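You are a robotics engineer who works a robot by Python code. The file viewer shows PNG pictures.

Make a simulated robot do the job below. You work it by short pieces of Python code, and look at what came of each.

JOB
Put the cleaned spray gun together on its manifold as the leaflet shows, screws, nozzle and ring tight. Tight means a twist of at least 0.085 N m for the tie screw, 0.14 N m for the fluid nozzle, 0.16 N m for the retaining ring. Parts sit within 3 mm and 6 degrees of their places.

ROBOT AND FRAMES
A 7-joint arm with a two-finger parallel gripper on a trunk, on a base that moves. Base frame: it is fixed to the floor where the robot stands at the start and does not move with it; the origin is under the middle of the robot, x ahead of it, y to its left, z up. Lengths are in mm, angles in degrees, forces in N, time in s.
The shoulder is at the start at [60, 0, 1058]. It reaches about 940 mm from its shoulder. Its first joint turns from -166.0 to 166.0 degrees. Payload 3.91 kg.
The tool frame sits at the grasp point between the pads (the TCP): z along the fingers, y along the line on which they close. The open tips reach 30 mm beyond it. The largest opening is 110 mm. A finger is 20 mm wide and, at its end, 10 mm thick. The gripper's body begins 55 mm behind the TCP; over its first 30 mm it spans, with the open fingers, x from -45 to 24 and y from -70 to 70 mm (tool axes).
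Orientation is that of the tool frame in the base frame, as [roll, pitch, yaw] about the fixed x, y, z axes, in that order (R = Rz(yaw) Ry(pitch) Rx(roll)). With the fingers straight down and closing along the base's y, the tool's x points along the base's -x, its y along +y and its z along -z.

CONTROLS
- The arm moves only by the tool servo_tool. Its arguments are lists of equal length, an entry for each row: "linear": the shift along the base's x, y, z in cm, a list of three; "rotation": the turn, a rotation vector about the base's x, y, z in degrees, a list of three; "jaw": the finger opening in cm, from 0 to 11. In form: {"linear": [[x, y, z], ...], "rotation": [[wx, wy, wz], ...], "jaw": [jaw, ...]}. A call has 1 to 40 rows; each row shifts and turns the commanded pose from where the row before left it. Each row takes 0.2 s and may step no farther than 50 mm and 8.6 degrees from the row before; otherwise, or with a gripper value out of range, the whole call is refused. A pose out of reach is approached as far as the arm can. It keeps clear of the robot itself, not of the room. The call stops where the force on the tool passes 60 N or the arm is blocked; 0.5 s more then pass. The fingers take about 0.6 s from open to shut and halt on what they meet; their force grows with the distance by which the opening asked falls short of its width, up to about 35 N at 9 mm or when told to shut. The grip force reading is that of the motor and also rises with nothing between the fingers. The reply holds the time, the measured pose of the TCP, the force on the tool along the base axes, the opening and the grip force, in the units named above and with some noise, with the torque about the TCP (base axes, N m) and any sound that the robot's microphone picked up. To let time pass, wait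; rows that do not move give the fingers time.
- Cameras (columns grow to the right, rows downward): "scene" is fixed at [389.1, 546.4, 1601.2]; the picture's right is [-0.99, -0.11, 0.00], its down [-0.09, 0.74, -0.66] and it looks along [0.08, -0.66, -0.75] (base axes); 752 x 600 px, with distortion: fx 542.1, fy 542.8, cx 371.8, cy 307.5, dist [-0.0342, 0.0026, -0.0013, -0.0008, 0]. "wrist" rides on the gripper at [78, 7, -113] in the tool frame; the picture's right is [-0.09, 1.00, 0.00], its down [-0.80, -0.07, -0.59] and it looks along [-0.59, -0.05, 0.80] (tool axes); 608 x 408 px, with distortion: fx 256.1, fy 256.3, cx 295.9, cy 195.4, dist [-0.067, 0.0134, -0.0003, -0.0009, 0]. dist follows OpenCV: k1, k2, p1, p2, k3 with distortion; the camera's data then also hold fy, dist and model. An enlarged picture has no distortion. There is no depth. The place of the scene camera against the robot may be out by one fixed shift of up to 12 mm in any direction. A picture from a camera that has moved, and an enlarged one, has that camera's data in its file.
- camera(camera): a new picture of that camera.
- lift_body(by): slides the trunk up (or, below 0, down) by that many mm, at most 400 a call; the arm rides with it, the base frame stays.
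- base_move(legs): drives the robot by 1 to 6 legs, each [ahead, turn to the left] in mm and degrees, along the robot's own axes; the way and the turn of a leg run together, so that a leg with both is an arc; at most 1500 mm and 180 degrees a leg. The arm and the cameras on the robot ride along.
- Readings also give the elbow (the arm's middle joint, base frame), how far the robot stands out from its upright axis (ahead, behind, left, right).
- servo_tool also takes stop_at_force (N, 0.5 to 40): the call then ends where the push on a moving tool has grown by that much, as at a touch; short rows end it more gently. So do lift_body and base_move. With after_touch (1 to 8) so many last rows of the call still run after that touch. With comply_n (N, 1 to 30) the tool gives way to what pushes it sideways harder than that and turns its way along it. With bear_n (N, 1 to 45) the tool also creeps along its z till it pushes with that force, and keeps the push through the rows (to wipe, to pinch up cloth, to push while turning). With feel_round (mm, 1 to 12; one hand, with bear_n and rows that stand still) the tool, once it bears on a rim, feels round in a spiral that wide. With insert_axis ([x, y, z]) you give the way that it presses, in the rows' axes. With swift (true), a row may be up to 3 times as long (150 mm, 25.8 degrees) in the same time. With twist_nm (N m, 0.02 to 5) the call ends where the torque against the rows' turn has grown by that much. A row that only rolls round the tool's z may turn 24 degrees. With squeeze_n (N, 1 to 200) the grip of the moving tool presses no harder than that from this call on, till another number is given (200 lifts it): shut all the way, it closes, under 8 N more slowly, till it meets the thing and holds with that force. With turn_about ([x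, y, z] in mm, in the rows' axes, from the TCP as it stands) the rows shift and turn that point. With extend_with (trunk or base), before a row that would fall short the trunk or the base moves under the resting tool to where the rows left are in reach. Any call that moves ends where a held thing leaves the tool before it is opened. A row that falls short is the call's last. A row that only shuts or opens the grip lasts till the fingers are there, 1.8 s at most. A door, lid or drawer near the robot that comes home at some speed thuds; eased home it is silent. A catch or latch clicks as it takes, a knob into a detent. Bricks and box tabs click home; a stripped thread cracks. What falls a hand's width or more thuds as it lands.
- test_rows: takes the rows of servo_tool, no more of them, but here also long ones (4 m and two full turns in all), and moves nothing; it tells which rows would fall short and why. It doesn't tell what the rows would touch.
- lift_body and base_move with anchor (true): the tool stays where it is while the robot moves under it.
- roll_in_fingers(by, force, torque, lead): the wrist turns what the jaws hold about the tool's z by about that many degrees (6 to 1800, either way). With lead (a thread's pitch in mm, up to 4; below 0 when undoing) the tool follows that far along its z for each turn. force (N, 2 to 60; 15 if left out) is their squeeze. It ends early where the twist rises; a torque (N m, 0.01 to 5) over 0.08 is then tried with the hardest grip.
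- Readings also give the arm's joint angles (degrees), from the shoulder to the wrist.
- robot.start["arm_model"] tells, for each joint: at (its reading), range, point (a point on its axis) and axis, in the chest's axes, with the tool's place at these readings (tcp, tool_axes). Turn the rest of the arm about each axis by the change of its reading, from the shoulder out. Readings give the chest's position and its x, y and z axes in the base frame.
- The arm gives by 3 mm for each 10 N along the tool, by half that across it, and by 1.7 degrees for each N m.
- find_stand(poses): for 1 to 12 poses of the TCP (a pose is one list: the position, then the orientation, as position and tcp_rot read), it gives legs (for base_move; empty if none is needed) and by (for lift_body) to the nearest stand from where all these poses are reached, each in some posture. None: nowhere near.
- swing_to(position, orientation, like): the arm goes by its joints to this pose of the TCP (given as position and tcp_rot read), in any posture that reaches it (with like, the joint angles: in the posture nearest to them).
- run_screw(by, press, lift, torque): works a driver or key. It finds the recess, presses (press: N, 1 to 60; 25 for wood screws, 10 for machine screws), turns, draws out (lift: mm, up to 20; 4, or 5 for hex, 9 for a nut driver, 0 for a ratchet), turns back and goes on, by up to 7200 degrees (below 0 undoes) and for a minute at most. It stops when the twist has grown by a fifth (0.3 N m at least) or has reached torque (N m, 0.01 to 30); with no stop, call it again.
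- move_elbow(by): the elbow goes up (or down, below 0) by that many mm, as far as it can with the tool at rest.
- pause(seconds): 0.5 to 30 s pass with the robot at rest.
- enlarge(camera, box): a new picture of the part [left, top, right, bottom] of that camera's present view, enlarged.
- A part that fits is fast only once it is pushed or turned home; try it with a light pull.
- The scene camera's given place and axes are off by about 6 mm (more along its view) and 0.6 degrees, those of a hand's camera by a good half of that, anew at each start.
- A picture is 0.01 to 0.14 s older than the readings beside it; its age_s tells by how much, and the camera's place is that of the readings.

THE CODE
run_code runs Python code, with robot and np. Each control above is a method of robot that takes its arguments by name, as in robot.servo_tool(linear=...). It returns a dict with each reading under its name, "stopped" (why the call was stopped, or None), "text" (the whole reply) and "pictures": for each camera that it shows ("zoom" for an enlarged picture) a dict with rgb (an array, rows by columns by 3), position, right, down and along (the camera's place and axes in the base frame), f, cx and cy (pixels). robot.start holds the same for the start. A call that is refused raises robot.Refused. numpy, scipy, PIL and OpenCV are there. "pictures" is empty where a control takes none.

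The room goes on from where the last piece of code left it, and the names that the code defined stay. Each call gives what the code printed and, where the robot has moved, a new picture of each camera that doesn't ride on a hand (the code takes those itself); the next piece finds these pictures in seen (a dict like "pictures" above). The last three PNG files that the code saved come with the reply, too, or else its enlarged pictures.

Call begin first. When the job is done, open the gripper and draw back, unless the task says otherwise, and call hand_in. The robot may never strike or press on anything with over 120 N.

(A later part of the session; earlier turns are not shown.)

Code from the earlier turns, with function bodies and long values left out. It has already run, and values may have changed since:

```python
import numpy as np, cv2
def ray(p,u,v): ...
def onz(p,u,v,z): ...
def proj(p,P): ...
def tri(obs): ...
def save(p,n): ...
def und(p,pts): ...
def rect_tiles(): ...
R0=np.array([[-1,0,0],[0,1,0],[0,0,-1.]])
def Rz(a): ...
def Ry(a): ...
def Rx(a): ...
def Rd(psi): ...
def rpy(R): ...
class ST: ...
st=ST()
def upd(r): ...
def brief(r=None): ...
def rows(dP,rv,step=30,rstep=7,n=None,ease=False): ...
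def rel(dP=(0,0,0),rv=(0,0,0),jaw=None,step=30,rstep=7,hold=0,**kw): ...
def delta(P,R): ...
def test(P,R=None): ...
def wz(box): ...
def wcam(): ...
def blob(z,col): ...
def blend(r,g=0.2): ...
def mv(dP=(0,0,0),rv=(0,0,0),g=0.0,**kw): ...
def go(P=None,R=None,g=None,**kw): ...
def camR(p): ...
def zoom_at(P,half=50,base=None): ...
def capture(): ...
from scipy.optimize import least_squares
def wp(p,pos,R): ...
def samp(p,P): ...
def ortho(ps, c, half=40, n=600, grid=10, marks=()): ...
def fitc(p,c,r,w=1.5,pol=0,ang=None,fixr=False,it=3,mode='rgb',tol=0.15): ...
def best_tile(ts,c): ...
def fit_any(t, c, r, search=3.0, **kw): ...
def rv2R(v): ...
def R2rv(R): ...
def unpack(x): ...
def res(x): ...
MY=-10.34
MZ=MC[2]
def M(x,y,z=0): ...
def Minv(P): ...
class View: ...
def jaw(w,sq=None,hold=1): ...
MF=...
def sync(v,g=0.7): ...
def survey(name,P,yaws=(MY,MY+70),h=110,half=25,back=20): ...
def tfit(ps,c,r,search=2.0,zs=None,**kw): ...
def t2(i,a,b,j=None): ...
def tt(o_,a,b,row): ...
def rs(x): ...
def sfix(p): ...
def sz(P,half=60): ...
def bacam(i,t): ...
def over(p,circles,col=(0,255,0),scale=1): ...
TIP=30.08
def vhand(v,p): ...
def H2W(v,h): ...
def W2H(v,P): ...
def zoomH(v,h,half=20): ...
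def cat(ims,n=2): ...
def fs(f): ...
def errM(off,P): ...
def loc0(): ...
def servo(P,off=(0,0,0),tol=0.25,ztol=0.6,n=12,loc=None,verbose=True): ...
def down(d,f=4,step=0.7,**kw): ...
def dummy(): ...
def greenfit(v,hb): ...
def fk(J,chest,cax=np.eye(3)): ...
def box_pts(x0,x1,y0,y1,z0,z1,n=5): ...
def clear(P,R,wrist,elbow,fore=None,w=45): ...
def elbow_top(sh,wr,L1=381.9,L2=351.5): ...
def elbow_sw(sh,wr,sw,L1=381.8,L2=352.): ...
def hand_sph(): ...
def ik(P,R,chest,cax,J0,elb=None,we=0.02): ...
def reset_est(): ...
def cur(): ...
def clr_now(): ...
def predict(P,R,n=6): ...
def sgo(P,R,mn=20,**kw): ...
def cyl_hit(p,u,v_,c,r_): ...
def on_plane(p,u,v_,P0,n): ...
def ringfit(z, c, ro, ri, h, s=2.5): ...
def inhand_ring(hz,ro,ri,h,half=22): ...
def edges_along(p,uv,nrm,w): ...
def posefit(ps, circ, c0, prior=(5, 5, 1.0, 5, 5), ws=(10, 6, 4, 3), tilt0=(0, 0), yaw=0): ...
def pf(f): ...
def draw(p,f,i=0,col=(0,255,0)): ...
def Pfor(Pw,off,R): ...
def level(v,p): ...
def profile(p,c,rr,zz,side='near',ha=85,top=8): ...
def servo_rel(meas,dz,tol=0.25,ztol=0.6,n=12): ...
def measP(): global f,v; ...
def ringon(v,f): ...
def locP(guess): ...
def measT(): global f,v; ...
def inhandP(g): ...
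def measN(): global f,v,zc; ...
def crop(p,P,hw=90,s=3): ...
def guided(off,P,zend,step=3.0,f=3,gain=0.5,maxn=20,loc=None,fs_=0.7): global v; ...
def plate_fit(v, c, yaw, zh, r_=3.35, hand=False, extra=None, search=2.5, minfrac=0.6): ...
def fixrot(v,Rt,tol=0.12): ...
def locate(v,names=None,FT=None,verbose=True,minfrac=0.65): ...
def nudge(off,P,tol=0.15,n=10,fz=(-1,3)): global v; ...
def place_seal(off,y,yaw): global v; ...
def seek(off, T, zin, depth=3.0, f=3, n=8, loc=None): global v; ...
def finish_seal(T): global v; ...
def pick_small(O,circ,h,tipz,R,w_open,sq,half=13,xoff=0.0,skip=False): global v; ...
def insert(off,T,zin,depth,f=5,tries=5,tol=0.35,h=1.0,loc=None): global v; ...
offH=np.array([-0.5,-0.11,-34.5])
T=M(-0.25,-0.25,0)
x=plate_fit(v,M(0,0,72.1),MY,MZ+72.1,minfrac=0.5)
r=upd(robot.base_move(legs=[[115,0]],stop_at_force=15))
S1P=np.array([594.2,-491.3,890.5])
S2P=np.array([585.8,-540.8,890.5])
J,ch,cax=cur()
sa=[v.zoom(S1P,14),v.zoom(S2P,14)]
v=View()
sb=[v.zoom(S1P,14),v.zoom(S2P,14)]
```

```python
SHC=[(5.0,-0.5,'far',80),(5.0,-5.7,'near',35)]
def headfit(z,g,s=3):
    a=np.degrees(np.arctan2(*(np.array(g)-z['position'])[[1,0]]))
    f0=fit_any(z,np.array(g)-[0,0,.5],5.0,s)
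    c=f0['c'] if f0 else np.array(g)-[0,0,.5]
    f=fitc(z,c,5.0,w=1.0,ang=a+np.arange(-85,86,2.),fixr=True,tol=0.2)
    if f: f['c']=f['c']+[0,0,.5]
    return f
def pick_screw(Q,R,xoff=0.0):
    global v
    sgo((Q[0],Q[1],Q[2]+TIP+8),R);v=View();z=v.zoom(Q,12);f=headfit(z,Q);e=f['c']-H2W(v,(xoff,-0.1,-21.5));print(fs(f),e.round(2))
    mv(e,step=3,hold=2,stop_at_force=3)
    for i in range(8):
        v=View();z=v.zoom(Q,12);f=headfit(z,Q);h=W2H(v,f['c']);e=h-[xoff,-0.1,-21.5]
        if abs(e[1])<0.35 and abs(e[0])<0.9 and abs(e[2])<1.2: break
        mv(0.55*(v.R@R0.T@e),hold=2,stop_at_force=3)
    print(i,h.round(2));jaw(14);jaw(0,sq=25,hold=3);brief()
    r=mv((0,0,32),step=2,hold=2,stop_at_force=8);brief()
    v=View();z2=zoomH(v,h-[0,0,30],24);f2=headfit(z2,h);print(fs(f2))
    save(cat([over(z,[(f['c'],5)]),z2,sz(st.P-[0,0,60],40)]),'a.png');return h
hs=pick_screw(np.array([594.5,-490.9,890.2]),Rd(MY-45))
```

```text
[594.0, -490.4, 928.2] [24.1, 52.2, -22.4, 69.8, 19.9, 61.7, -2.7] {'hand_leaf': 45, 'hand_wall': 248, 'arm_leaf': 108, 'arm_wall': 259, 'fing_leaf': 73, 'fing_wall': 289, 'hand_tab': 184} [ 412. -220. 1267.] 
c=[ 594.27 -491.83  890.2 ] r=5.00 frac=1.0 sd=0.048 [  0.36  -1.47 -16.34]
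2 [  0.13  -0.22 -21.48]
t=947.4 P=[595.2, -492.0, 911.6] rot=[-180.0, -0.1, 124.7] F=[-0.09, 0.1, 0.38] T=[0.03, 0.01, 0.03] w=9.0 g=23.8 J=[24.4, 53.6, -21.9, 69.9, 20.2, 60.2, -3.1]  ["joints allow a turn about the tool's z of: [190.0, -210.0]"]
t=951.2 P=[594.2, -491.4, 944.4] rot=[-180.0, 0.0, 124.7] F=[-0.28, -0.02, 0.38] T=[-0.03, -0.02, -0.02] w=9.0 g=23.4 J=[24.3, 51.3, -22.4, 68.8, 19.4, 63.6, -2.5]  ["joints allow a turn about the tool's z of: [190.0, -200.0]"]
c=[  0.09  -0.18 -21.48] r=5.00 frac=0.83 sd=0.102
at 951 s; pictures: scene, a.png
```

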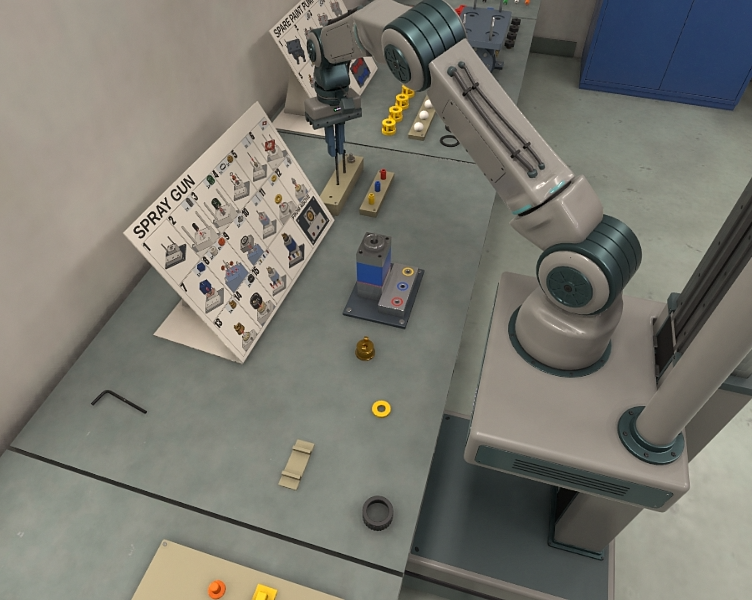

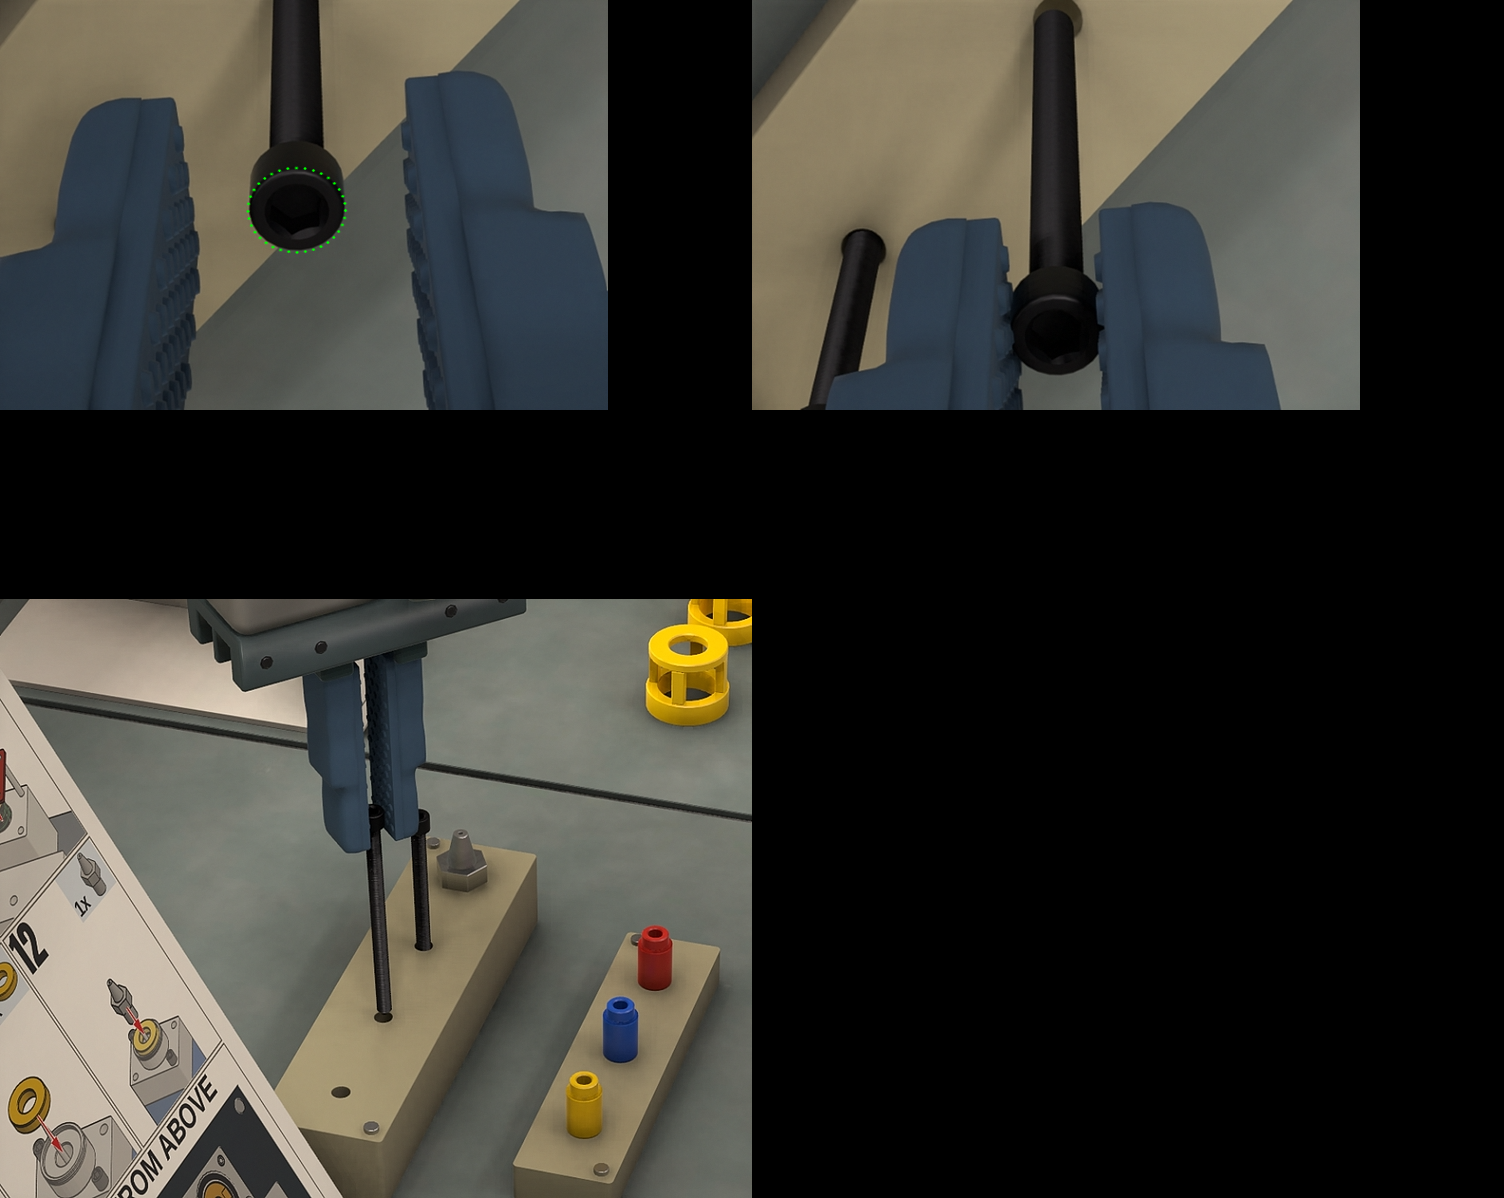

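```python
MF['g1']=(M(-18,25,72.1),3.35);MF['g2']=(M(18,-25,72.1),3.35)
NAMES=('y','b','r','ra','rb','rc','rd','g1','g2')
RSC=Rd(MY+54.2);H2_=M(-18,-25,72.1);H1_=M(18,25,72.1)
def shank_edges(p,A,B,r_=3,w=2.0):
    # centre points of a dark rod between world points A and B
    t=np.linspace(0,1,40)[:,None];P=A*(1-t)+B*t;uv=proj(p,P);d=uv[-1]-uv[0];d/=np.linalg.norm(d);n=np.array([d[1],-d[0]])
    s=p['f']/((P-p['position'])@p['along']);N=np.tile(n,(len(uv),1))
    E1,o1=edges_along(p,uv+N*(r_*s)[:,None],N,w*s.mean());E2,o2=edges_along(p,uv-N*(r_*s)[:,None],N,w*s.mean())
    wd=np.linalg.norm(E1-E2,axis=1)/s;ok=o1&o2&(abs(wd-np.median(wd[o1&o2]))<0.25)
    return ((E1+E2)/2)[ok],np.median(wd[ok]),n
def screw_axis(v,g0,g1,sh=np.zeros(3)):
    zw=v.zoom(H2W(v,(g0+g1)/2),32);zs_=sz(H2W(v,(g0+g1)/2),30);zs_=wp(zs_,zs_['position']+sh,camR(zs_))
    x=np.r_[g0[:2],g1[:2]]
    for w in (2.2,1.0):
        D=[]
        for p,t0,t1 in ((zw,0.2,0.95),(zs_,0.25,0.95)):
            A=H2W(v,np.r_[x[:2],g0[2]]);B=H2W(v,np.r_[x[2:],g1[2]]);c,wd,n=shank_edges(p,A+(B-A)*t0,A+(B-A)*t1,w=w);D.append((p,c,wd))
        def rs(x):
            o=[(x[:2]-g0[:2])/0.3]
            for p,c,wd in D:
                a,b=proj(p,[H2W(v,np.r_[x[:2],g0[2]]),H2W(v,np.r_[x[2:],g1[2]])]);d=(b-a)/np.linalg.norm(b-a);o.append(((c-a)@[d[1],-d[0]])/1.0)
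            return np.concatenate(o)
        x=least_squares(rs,x,loss='soft_l1',f_scale=0.5).x
    print('axis top',x[:2].round(2),'tip',x[2:].round(2),[(len(c),round(wd,2)) for p,c,wd in D]);return x,zw,zs_
sgo((590,-480,1030),Rd(MY-45),step=15);sgo((520,-330,1090),Rd(0));go(H2_+[0,0,111+45],RSC);v=locate(View());sync(v);fixrot(v,RSC)
v=servo(H2_+[0,0,111+7],(0,0,0),tol=1,ztol=1.5,n=4)
zs_=sz(H2_,30);fsc=fit_any(zs_,H2_,3.35,1.5);print('scene hole offset',(fsc['c']-H2_).round(2),fsc['frac']);SH=H2_-fsc['c']
x,zw,zs_=screw_axis(v,np.array([0.1,-0.18,-22]),np.array([0.1,-0.18,-111]),SH)
tp=H2W(v,np.r_[x[2:],-111])
save(cat([over(crop(v.zoom(tp,12),tp,100,3),[(tp,3),(H2_,3.35)]),over(crop(zs_,tp,50,6),[(tp,3),(H2_,3.35)])]),'a.png')
```

```text
[592.4, -478.9, 1029.1] [23.3, 44.7, -23.5, 66.5, 17.1, 72.1, -0.7] {'hand_leaf': 75, 'hand_wall': 252, 'arm_leaf': 169, 'arm_wall': 264, 'fing_leaf': 98, 'fing_wall': 297, 'hand_tab': 285} [ 390. -201. 1308.] 
[519.8, -330.5, 1091.1] [18.5, 16.8, -13.6, 99.8, 4.4, 64.0, -43.5] {'hand_leaf': 188, 'hand_wall': 360, 'arm_leaf': 269, 'arm_wall': 362, 'fing_leaf': 187, 'fing_wall': 403, 'hand_tab': 347} [ 278. -104. 1415.] 
loc ['y', 'b', 'r', 'rc', 'rd', 'g1', 'g2'] corr [-0.06  0.03 -0.    0.07  0.06  0.06] cost 2.3 M [-19.21 -24.83 228.12] tilt [ 0.24  0.16 54.33]
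servo [[1.38, -0.28, -37.97], [-1.98, 1.51, -0.07], [-0.7, 0.68, 0.03]] n 7
scene hole offset [ 0.33 -0.8   0.  ] 1.0
axis top [-0.67 -0.09] tip [-1.   -0.34] [(40, np.float64(5.89)), (40, np.float64(5.92))]
at 961 s; pictures: scene, a.png
```

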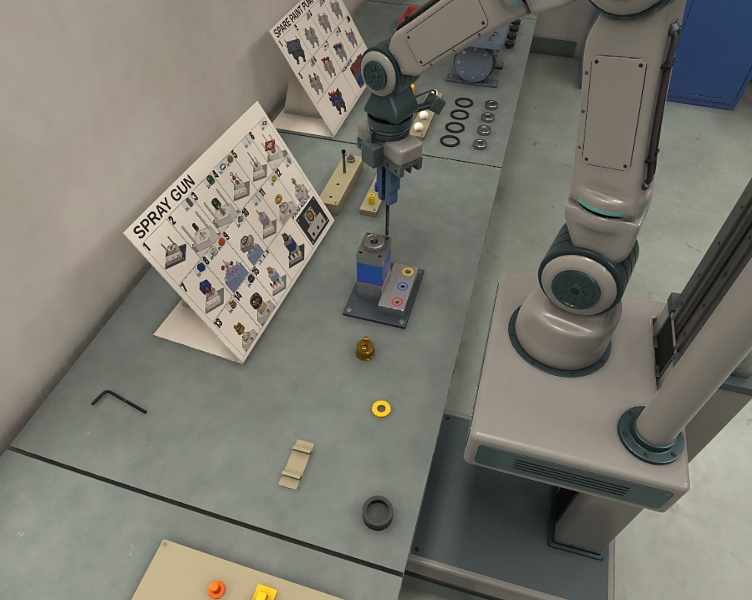

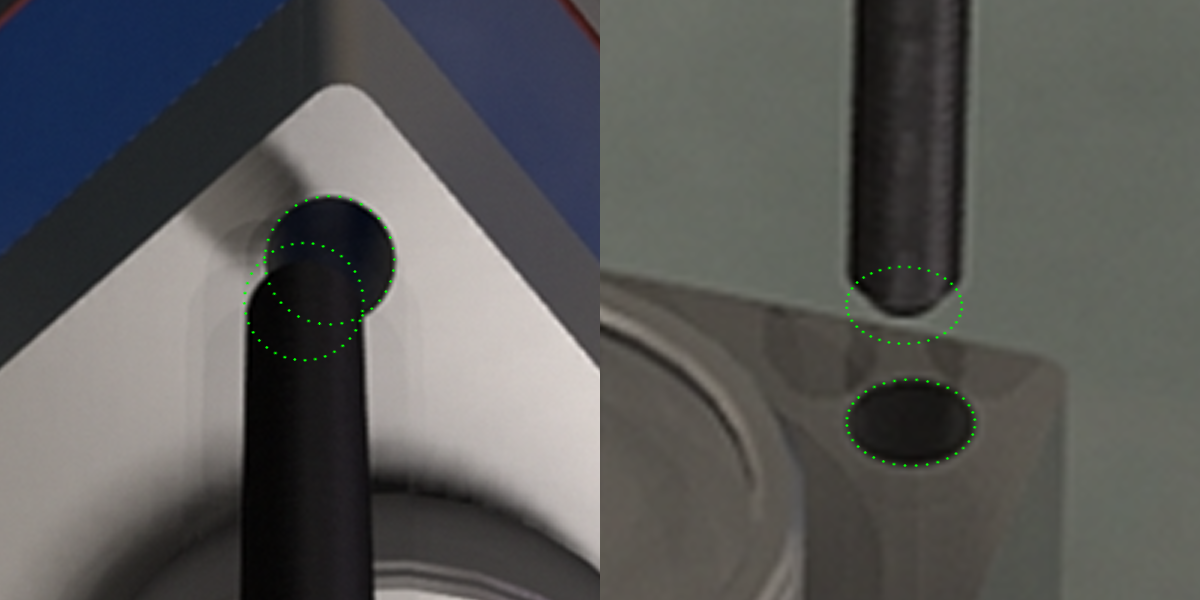

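```python
tipS=np.array([-1.0,-0.34,-110.2])
v=servo(H2_+[0,0,1.5],tipS,tol=0.4,ztol=1.0)
e,r=guided(tipS,H2_,-8,step=3,f=3,gain=0.5,fs_=0.6)
if r is None: e,r=guided(np.array([-0.85,-0.2,-110.2]),H2_,-64,step=8,f=4,gain=0.5,fs_=1.5)
save(cat([v.zoom(H2_,24),sz(H2_,30)]),'a.png')
```

```text
servo [[-0.52, 1.24, -6.29], '..5..', [0.93, -0.17, -0.48], [-0.15, -0.32, -0.37]] n 7
  [0.17 0.34 1.84] -> [0.11, -0.36, -0.16]  
  [-0.86  1.11 -2.35] -> [-0.43, 0.29, -0.45]  
  [-0.17 -0.73 -4.68] -> [0.45, 0.14, -0.59]  
  [ 0.76  0.49 -7.63] -> [0.59, 0.35, -0.29]  
at [-0.19  0.37 -7.78]
  [-0.18  0.57 -7.77] -> [0.01, 0.25, -0.16]  
  [ -0.16   0.7  -15.76] -> [0.51, 0.07, -0.52]  
  [ -0.33  -0.22 -23.82] -> [0.2, -0.55, -0.55]  
  [  0.14   0.57 -31.52] -> [0.15, -0.04, -0.65]  
  [ -0.12   0.18 -39.24] -> [-0.14, 0.4, -0.35]  
  [  0.06   0.31 -47.72] -> [0.0, -0.09, -0.38]  
  [ -0.43   0.99 -54.62] -> [-0.17, -0.26, 0.15]  
at [ -0.79   0.16 -63.94]
at 983 s; pictures: scene, a.png
```

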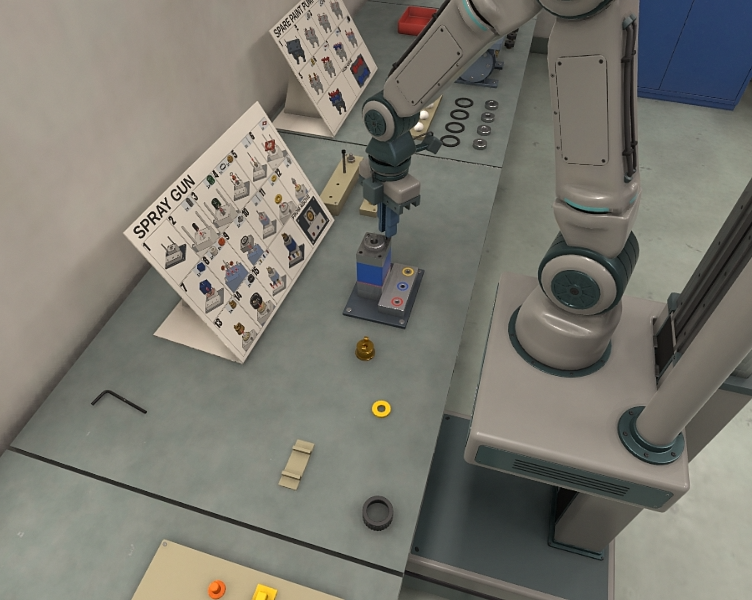

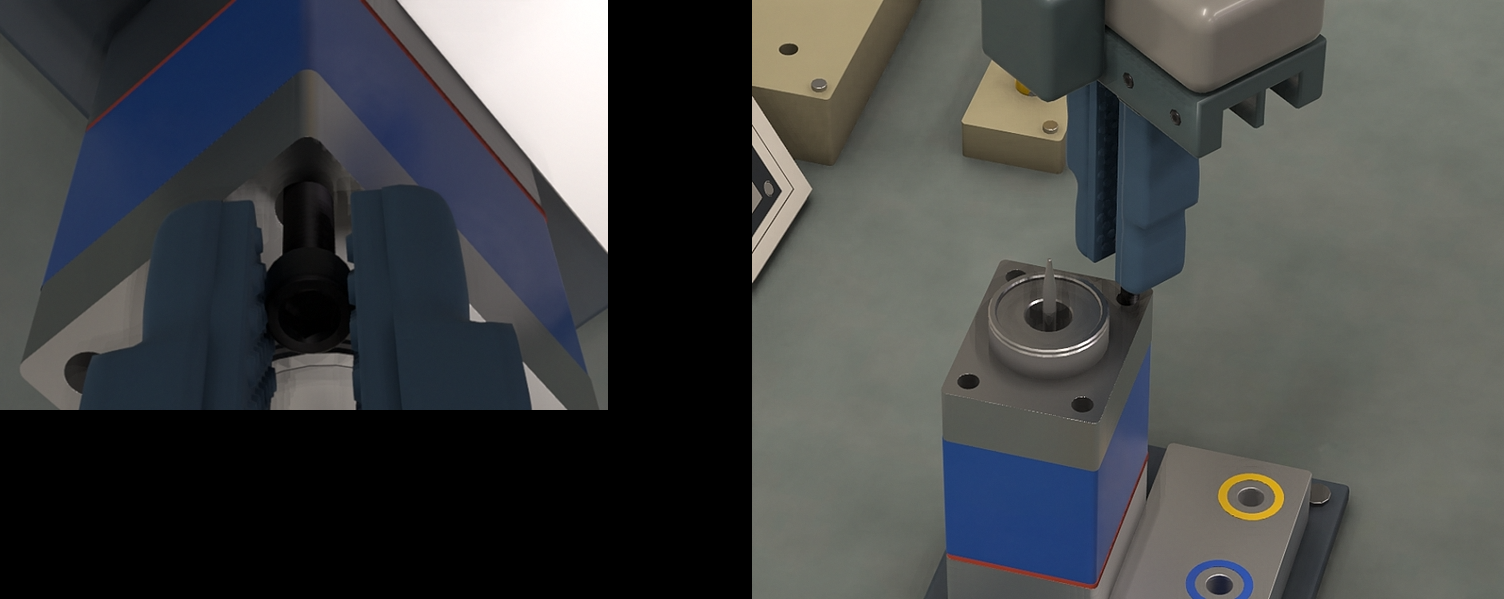

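```python
offS2=np.array([-0.7,-0.15,-110.2])
e,r=guided(offS2,H2_,-79,step=3,f=4,gain=0.5,fs_=0.6);brief()
print('tips above plate',v.P[2]-TIP-H2_[2])
save(cat([v.zoom(H2_+[0,0,10],24),crop(sz(H2_,30),H2_+[0,0,10],100,3)]),'a.png')
```

```text
[ -0.71   0.29 -63.94] -> [-0.2, -0.06, -0.63]  
  [  0.64  -0.17 -65.76] -> [0.04, 1.21, 0.17]  
  [  0.17  -1.06 -69.13] -> [0.11, 0.12, -0.24]  
  [ -0.8   -0.92 -71.68] -> [-0.33, -0.3, -0.03]  
  [ -0.78  -0.84 -74.06] -> [0.68, -0.36, -0.38]  
  [  0.27  -0.15 -77.78] -> [-0.1, -2.1, -0.5] STOP 
stopped at [  0.57  -0.45 -79.12]
t=993.1 P=[454.2, -210.8, 951.7] rot=[-179.6, 0.0, -136.1] F=[-0.1, -2.1, -0.5] T=[-0.05, 0.05, -0.03] w=9.0 g=23.4 J=[15.5, 12.8, -6.2, 132.8, 2.3, 34.1, -77.4] STOP:stopped in row 4: the force on the tool changed by as much as was asked; the commanded pose now lies on the row's line, as far along as the tool got ["joints allow a turn about the tool's z of: [310.0, -160.0]", "stopped in row 4: the force on the tool changed by as much as was asked; the commanded pose now lies on the row's line, as far along as the tool got"]
tips above plate 0.9924024720912712
at 993 s; pictures: scene, a.png
```

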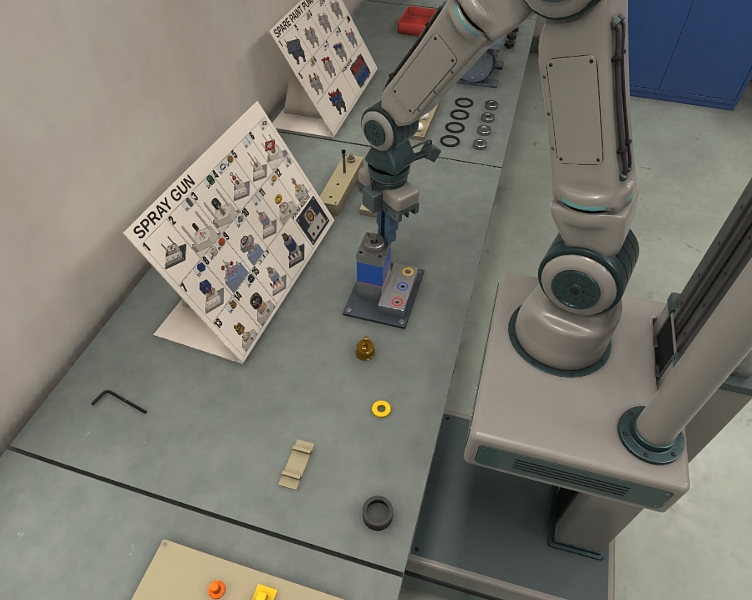

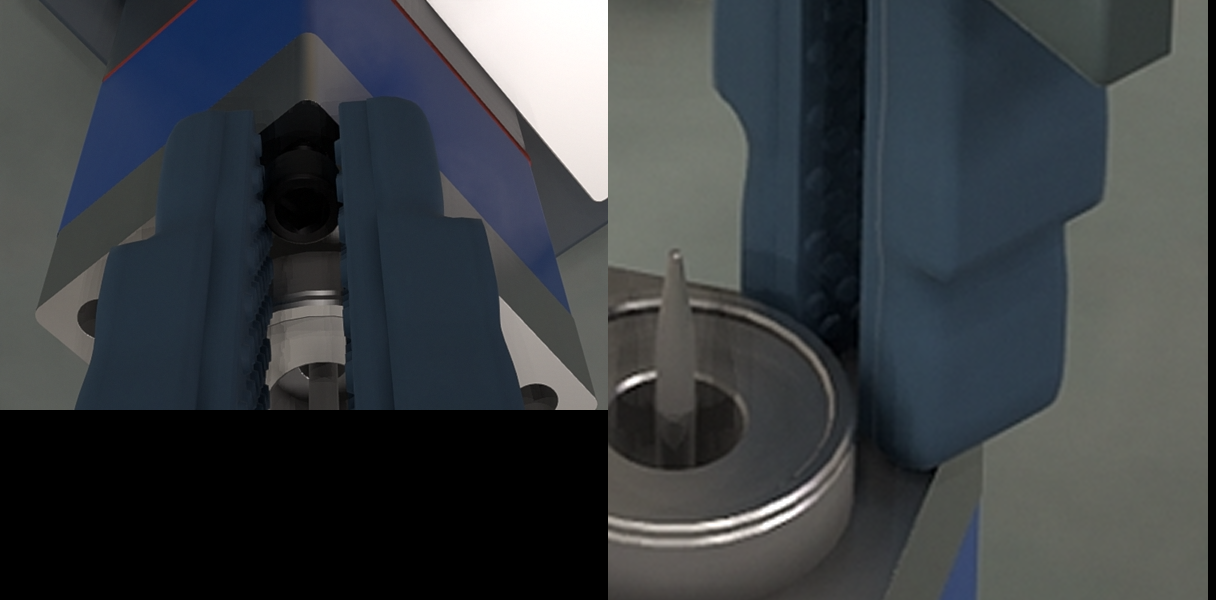

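```python
import inspect
v=loc0();z=v.zoom(H2_+[0,0,6],25);f=headfit(z,H2W(v,(-0.7,-0.15,-20.3)));print(fs(f),Minv(f['c']),Minv(v.P))
save(cat([z,sz(H2_+[0,0,6],30)]),'a.png');save(v.b,'b.png')
```

```text
c=[ 453.58 -211.67  932.2 ] r=5.00 frac=0.81 sd=0.173 [-17.80335416 -25.21129487  82.87252234] [-17.50613227 -24.27704421 103.17094039]
at 993 s; pictures: a.png, b.png
```

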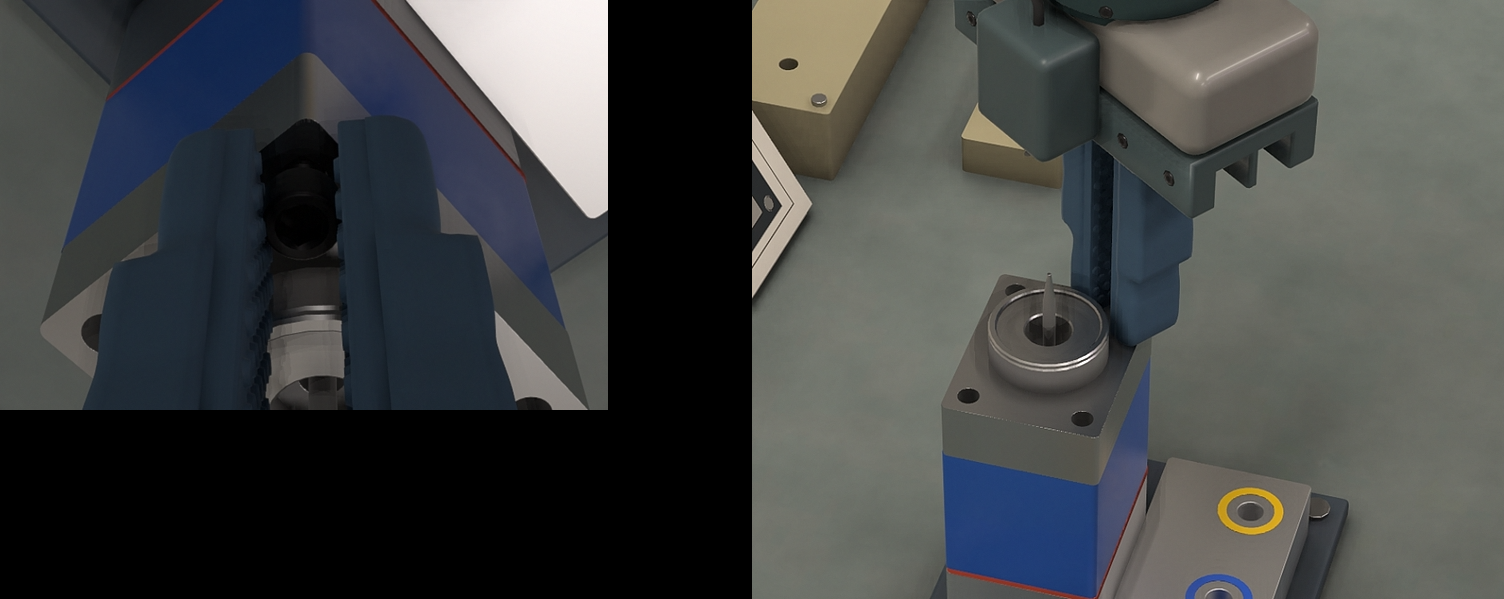

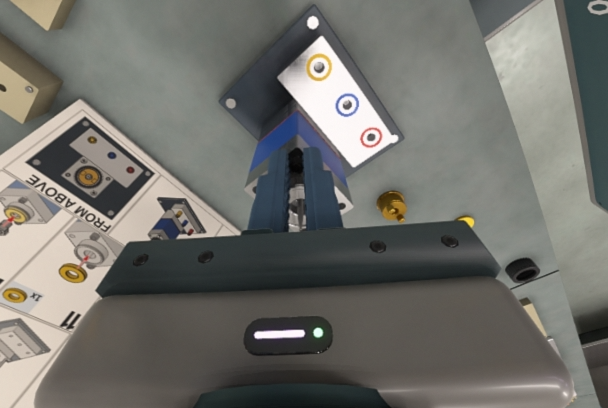

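```python
jaw(15,hold=2);brief()
v=loc0();z=v.zoom(H2_+[0,0,8],14);f=headfit(z,H2_+[0,0,10.8]);print(fs(f),Minv(f['c']),Minv(v.P))
TT=[]
for i in range(8):
    r=upd(robot.pause(seconds=0.5));TT.append(r['ft_torque']+r['force'])
print(np.array(TT)); print(r['text'])
save(cat([over(z,[(f['c'],5)]),z]),'a.png')
```

```text
t=994.0 P=[454.3, -210.6, 951.6] rot=[-179.6, 0.0, -136.1] F=[-0.46, -0.36, 0.39] T=[0.03, 0.01, -0.02] w=14.8 g=0.1 J=[15.6, 12.9, -6.1, 132.8, 2.3, 34.1, -77.4]  ["joints allow a turn about the tool's z of: [310.0, -160.0]"]
c=[ 453.53 -211.63  932.23] r=5.00 frac=0.99 sd=0.107 [-17.85815285 -25.17945175  82.9       ] [-17.41049625 -24.20158952 103.03471511]
[[ 0.    0.03 -0.02 -0.2  -0.2  -0.4 ]
 [-0.03 -0.02  0.01 -0.4  -0.5   0.  ]
 [ 0.01  0.    0.01  0.4   0.2   0.3 ]
 [ 0.    0.04 -0.02 -0.1  -0.8  -1.3 ]
 [ 0.    0.   -0.03  0.5  -0.6   0.6 ]
 [ 0.   -0.03  0.   -0.9  -0.2   0.8 ]
 [ 0.01 -0.03 -0.03 -0.1  -0.3  -1.1 ]
 [-0.02 -0.01  0.    0.1  -0.7  -0.3 ]]
clock: 998.1
position: [454.3, -210.7, 951.6]
tcp_rot: [-179.6, 0.0, -136.1]
force: [0.1, -0.7, -0.3]
mean force: [-0.5, -0.31, -0.34]
ft_torque: [-0.02, -0.01, 0.0]
width: 14.8
gripper_force: 0.1
joint angles: [15.6, 12.8, -6.2, 132.8, 2.3, 34.1, -77.4]
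elbow: [259.6, -83.8, 1424.9]
trunk travel left (down, up): [-508.0, 102.0]
robot x, y, heading: [96.8, -18.3, -10.3]
stands out: [447.0, 257.0, 258.0, 258.0]
chest position: [95.6, -16.6, 1062.1]
chest axes: [[0.9845, -0.1751, 0.0], [0.1751, 0.9845, 0.0], [0.0, 0.0, 1.0]]
at 998 s; pictures: scene, a.png
```

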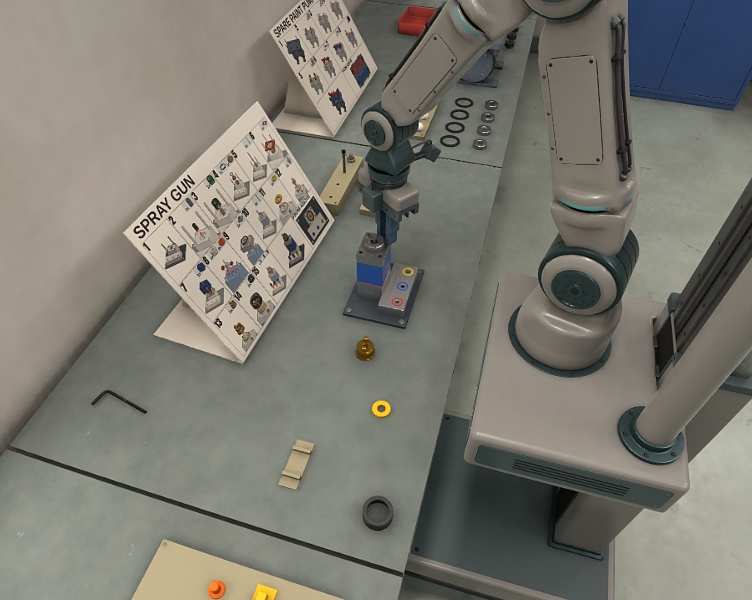

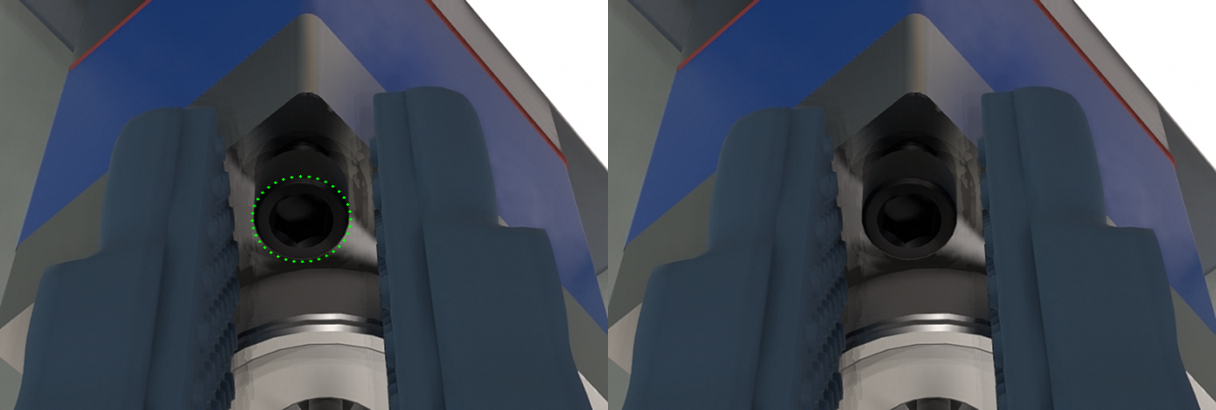

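```python
def arc_rows(th,s,R,dz=0.0,step=7.0):
    # rows that turn the tool by th about the vertical through the point at hand x=s
    n=max(1,int(np.ceil(abs(th)/step)));o=R@R0.T@np.array([s,0,0.]);o[2]=0
    l=[];w=[]
    for i in range(n):
        a=rv2R([0,0,th*i/n])@o;b=rv2R([0,0,th*(i+1)/n])@o
        l.append(((a-b+[0,0,dz/n])/10).tolist());w.append([0,0,th/n])
    return l,w
def arc(th,s,dz=0.0,step=7.0,hold=1,**kw):
    l,w=arc_rows(th,s,st.CR,dz,step);C0=st.C.copy();R_0=st.CR.copy()
    l2=l+[[0,0,0]]*hold;w2=w+[[0,0,0]]*hold
    assert len(l2)<=40
    r=upd(robot.servo_tool(linear=l2,rotation=w2,jaw=[st.jaw/10]*len(l2),**kw))
    if r['stopped']:
        th_=R2rv(st.R@R_0.T)[2];k=np.clip(th_/th,0,1)
    else: k=1
    o=R_0@R0.T@np.array([s,0,0.]);o[2]=0
    st.C=C0+o-rv2R([0,0,th*k])@o+[0,0,dz*k];st.CR=rv2R([0,0,th*k])@R_0
    return r
def hyaw(R): 
    x=R@R0.T@np.array([1,0,0.]);return np.degrees(np.arctan2(x[1],x[0]))
print(hyaw(RSC),hyaw(st.CR),hyaw(v.R),R2rv(v.R@RSC.T))
S_=5.0
A2=H2_+[0,0,0]
v=servo(H2_+[0,0,2.0],(S_,-0.1,-TIP),tol=0.3,ztol=0.5)
jaw(14)
r=arc(30,S_,step=5,stop_at_force=3);brief()
v=loc0();print('screw axis in hand',W2H(v,H2_).round(2),hyaw(v.R)-MY-54.2,R2rv(v.R@st.CR.T))
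z=v.zoom(H2_+[0,0,8],22);save(cat([z,sz(H2_+[0,0,6],30)]),'a.png')
```

```text
43.86 43.86 43.8918568465075 [-0.21436978 -0.17852235  0.03190509]
servo [[-4.45, -3.89, 1.16], '..12..', [-0.36, -0.82, -0.84], [0.52, 0.34, 0.11]] n 5
t=1008.4 P=[452.2, -215.5, 953.4] rot=[-179.7, 0.0, -105.9] F=[0.1, -0.2, -0.6] T=[0.0, -0.01, 0.04] w=14.8 g=0.0 J=[21.6, 12.8, -0.7, 132.5, 0.4, 34.5, -106.7]  ["joints allow a turn about the tool's z of: [340.0, -130.0]"]
screw axis in hand [  4.8    0.02 -32.31] 30.050576706972336 [-0.10075297 -0.17443034  0.05065921]
at 1008 s; pictures: scene, a.png
```

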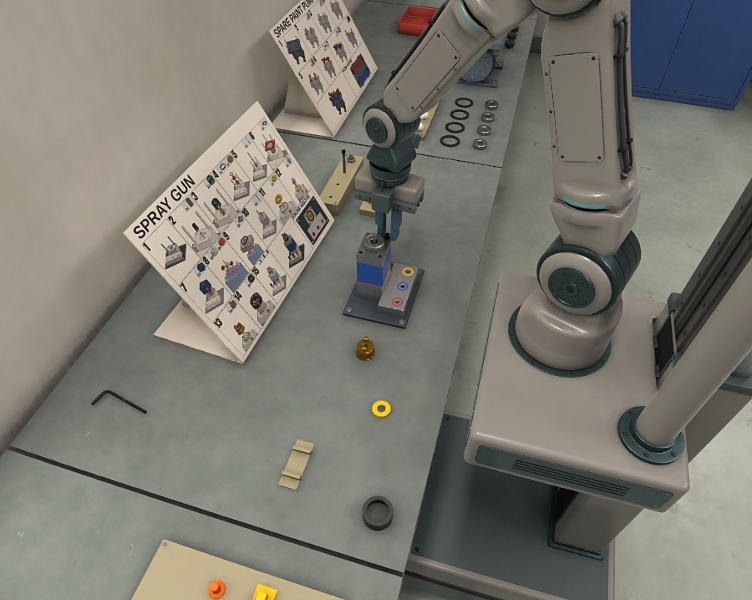

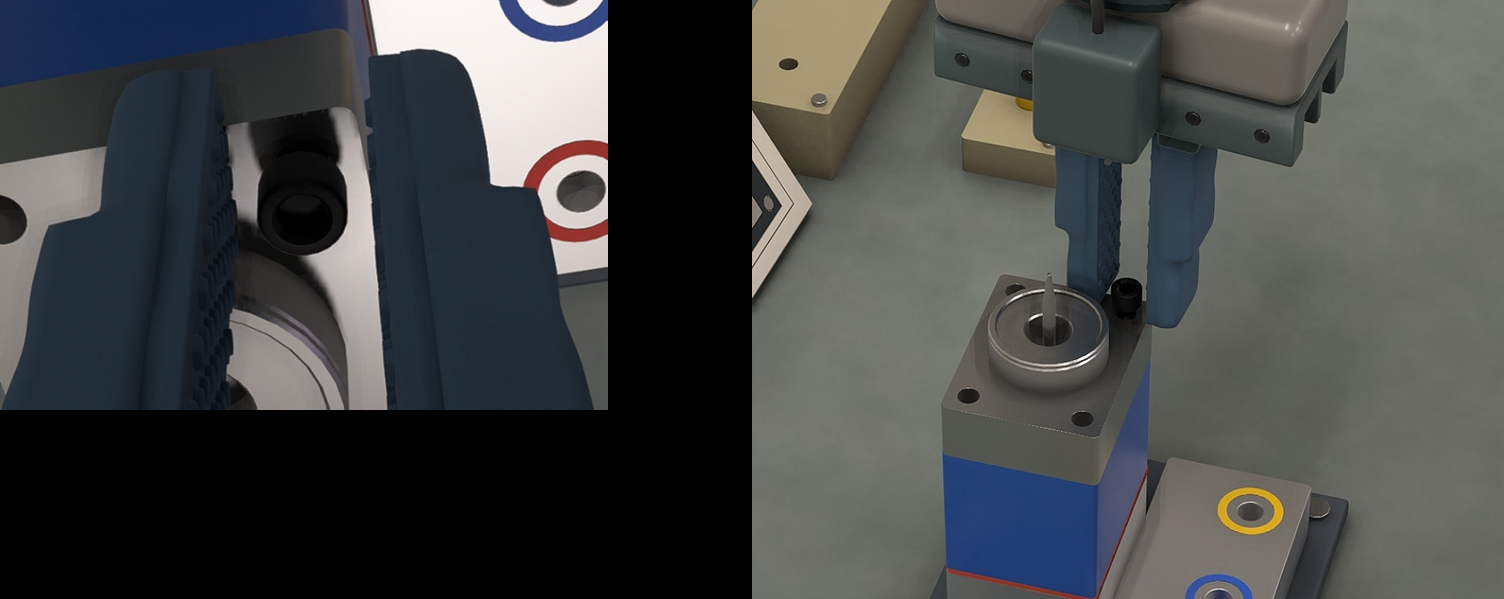

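```python
def ftavg(n=4):
    TT=[]
    for i in range(n):
        r=upd(robot.pause(seconds=0.5));TT.append(r['ft_torque']+r['mean force'])
    m=np.mean(TT,0);return m[:3].round(3),m[3:].round(2)
def rth(): return hyaw(st.CR)-MY-54.2
jaw(0,sq=20,hold=3);brief();print(ftavg(2))
z0=View().zoom(H2_+[0,0,10],9)
r=arc(-30,S_,dz=-0.4,step=3,twist_nm=0.07,hold=2);brief();print(ftavg(2))
z1=View().zoom(H2_+[0,0,10],9)
r=arc(-30,S_,dz=-0.2,step=3,twist_nm=0.07,hold=2);brief();print(ftavg(2),rth())
v=loc0();print('screw axis in hand',W2H(v,H2_).round(2))
z2=v.zoom(H2_+[0,0,10],9)
def gam(p,g=0.5): 
    im=p['rgb'] if isinstance(p,dict) else p
    return (255*(im/255.)**g).astype(np.uint8)
save(cat([gam(z0),gam(z1),gam(z2),sz(H2_+[0,0,6],30)]),'a.png')
```

```text
t=1009.6 P=[452.3, -215.5, 953.3] rot=[-179.7, 0.0, -105.9] F=[-0.42, -0.12, 0.14] T=[-0.03, -0.03, 0.02] w=8.7 g=20.9 J=[21.5, 12.8, -0.7, 132.5, 0.4, 34.5, -106.7]  ["joints allow a turn about the tool's z of: [340.0, -130.0]"]
(array([-0.005, -0.03 ,  0.02 ]), array([-0.2 , -0.22,  0.48]))
t=1013.1 P=[450.2, -214.4, 953.1] rot=[-179.8, 0.0, -136.2] F=[-0.76, 0.48, -0.28] T=[-0.02, -0.02, 0.05] w=8.7 g=21.0 J=[16.7, 12.6, -5.9, 132.9, 2.1, 34.4, -78.1]  ["joints allow a turn about the tool's z of: [310.0, -160.0]"]
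(array([0.005, 0.005, 0.   ]), array([-0.39,  0.41,  0.19]))
t=1017.0 P=[449.7, -212.2, 953.8] rot=[-179.8, -0.1, -165.8] F=[-0.38, 0.39, 0.42] T=[0.03, -0.01, 0.02] w=8.7 g=21.3 J=[11.8, 12.5, -11.0, 133.2, 3.8, 34.5, -49.8]  ["joints allow a turn about the tool's z of: [280.0, -190.0]"]
(array([0.01 , 0.005, 0.025]), array([-0.75,  0.92, -0.28])) -29.999999999999996
screw axis in hand [  4.8   -0.   -32.08]
at 1018 s; pictures: scene, a.png
```

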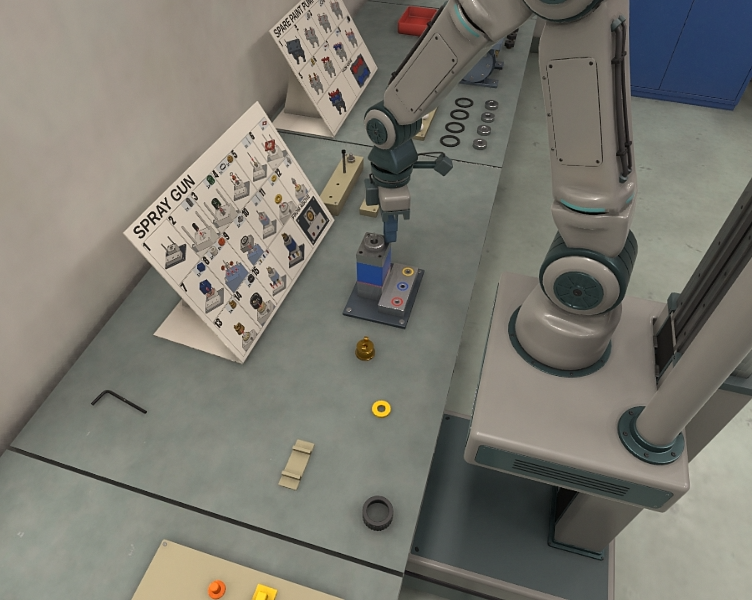

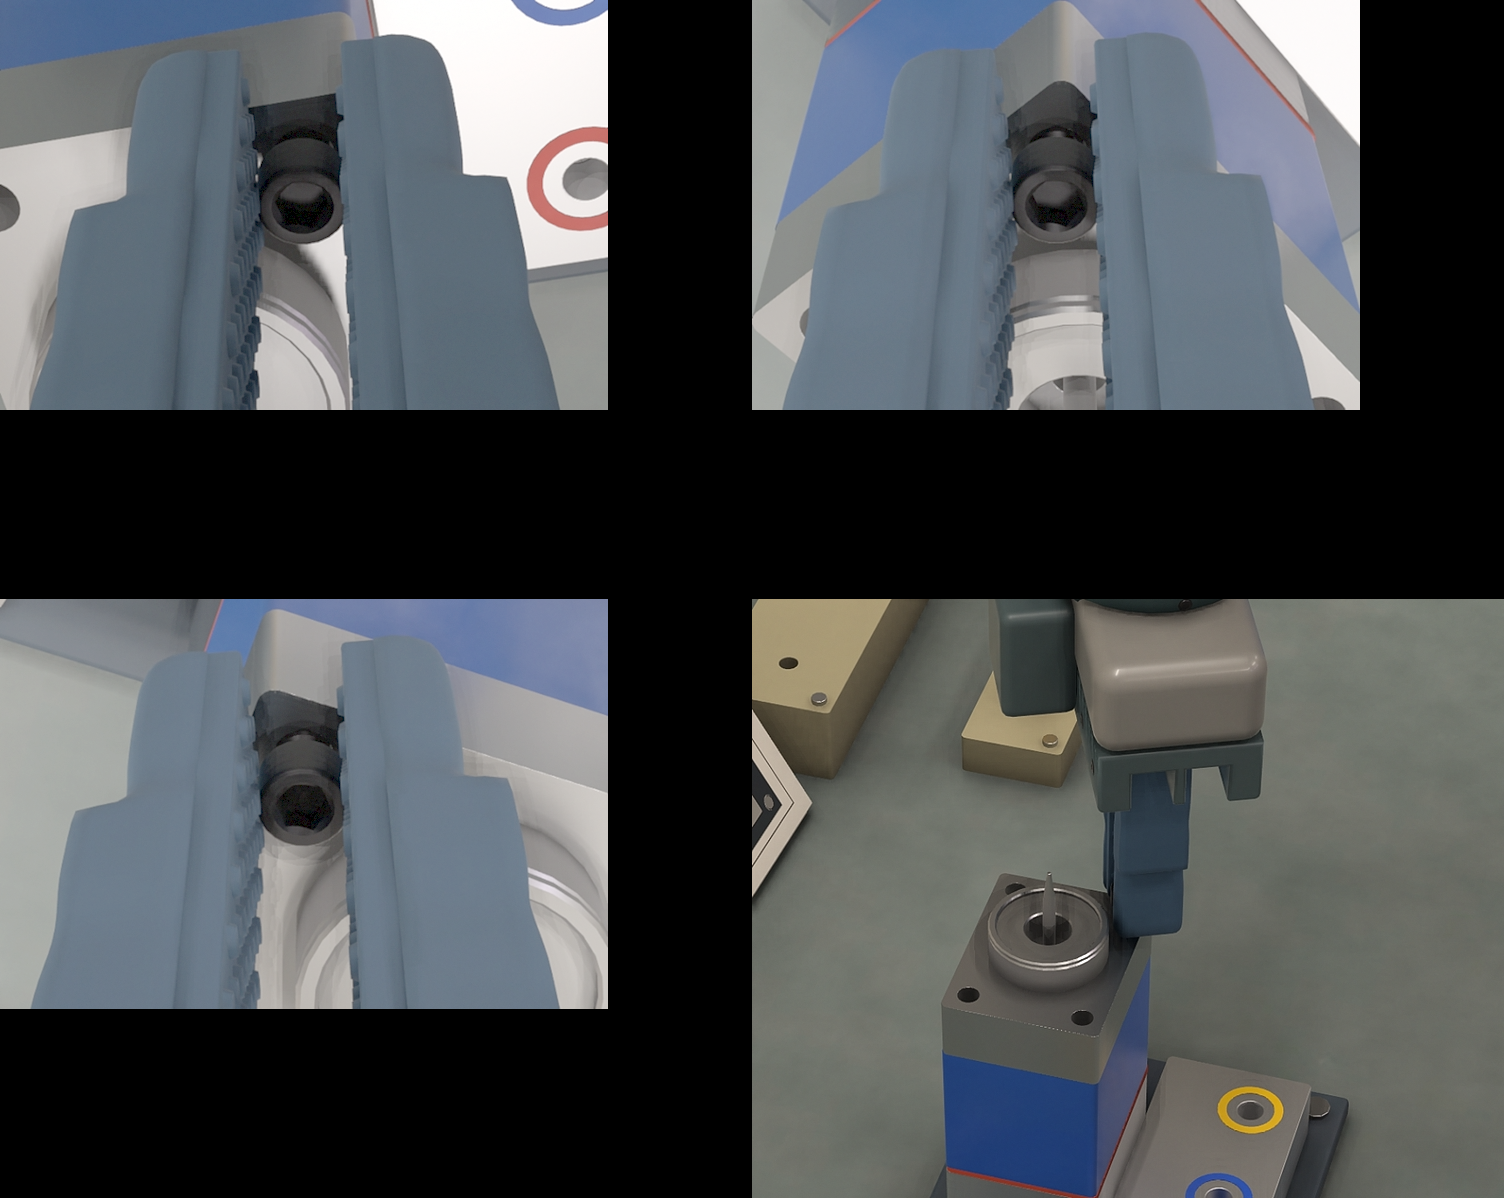

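```python
def head_h(v,H,zg):
    z=v.zoom(H+[0,0,zg],9);f=headfit(z,H+[0,0,zg],s=2)
    if not f: return zg,z
    o=z['position'];d=f['c']-o
    t=((H-o)[:2]@d[:2])/(d[:2]@d[:2]);return (o+t*d)[2]-H[2],z
AMP=32.
def stroke(H,tipz=1.6,sq=20,tw=0.07,dz=-0.3,step=5,Y0=None):
    global v,hh,zlast,total
    Y0=hyaw(RSC) if Y0 is None else Y0
    jaw(14,sq=200,hold=1)
    th=((Y0+AMP-hyaw(st.CR))+180)%360-180
    if abs(th)>0.5:
        r=arc(th,S_,dz=-dz*min(1,abs(th)/60),step=8,hold=1)
        if r['stopped']: brief();return 'blocked'
    for i in range(5):
        v=loc0();e=H+[0,0,tipz]-H2W(v,(S_,-0.1,-TIP));eh=R0@v.R.T@e
        if abs(eh[1])<0.45 and abs(eh[0])<0.8 and abs(e[2])<0.7: break
        mv(0.5*e,hold=2,step=3)
    sync(v,0.5)
    hh,zlast=head_h(v,H,hh)
    jaw(0,sq=sq,hold=2);w_=st.r['width'];F0=st.r.get('mean force',st.r['force']);y0=hyaw(st.CR)
    r=arc(-2*AMP,S_,dz=dz,step=step,twist_nm=tw,hold=3);d=((hyaw(st.CR)-y0)+180)%360-180
    print('tot %.0f head %.2f'%(total,hh),'n',i,eh.round(1),'w',w_,'F0',F0,'F',r.get('mean force',r['force']),'T',r['ft_torque'][2],'turn %.0f'%d,r['stopped'] or '',[l for l in r['text'].split('\n') if 'sound' in l or 'heard' in l] or '')
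    total-=d
    return r['stopped']
hh=10.8;total=60
for k in range(6):
    if stroke(H2_): break
save(cat([gam(zlast),sz(H2_+[0,0,6],30)]),'a.png')
```

```text
tot 60 head 10.33 n 0 [-0.5 -0.2 -0.1] w 8.8 F0 [0.53, -0.4, 0.21] F [4.49, -0.81, -0.18] T -0.03 turn -64  
tot 124 head 10.13 n 2 [ 0.1 -0.4 -0.7] w 8.6 F0 [-0.32, 0.37, 0.11] F [-0.21, 0.95, 0.44] T -0.01 turn -64  
tot 188 head 9.87 n 0 [-0.6  0.3 -0.3] w 9.0 F0 [0.08, 0.04, 0.2] F [-0.63, -0.5, 0.05] T -0.02 turn -64  
tot 252 head 9.78 n 1 [0.5 0.3 0.1] w 8.6 F0 [-0.32, -0.03, 0.2] F [-2.36, -1.43, 0.05] T 0.0 turn -64  
tot 316 head 9.56 n 1 [ 0.6 -0.2  0.4] w 8.7 F0 [0.69, -1.54, 0.19] F [-2.97, -2.73, 0.14] T 0.0 turn -64  
tot 380 head 9.39 n 1 [-0.4  0.2  0.1] w 8.5 F0 [0.23, -0.33, 0.34] F [4.67, 1.09, 0.1] T 0.0 turn -64
at 1067 s; pictures: scene, a.png
```

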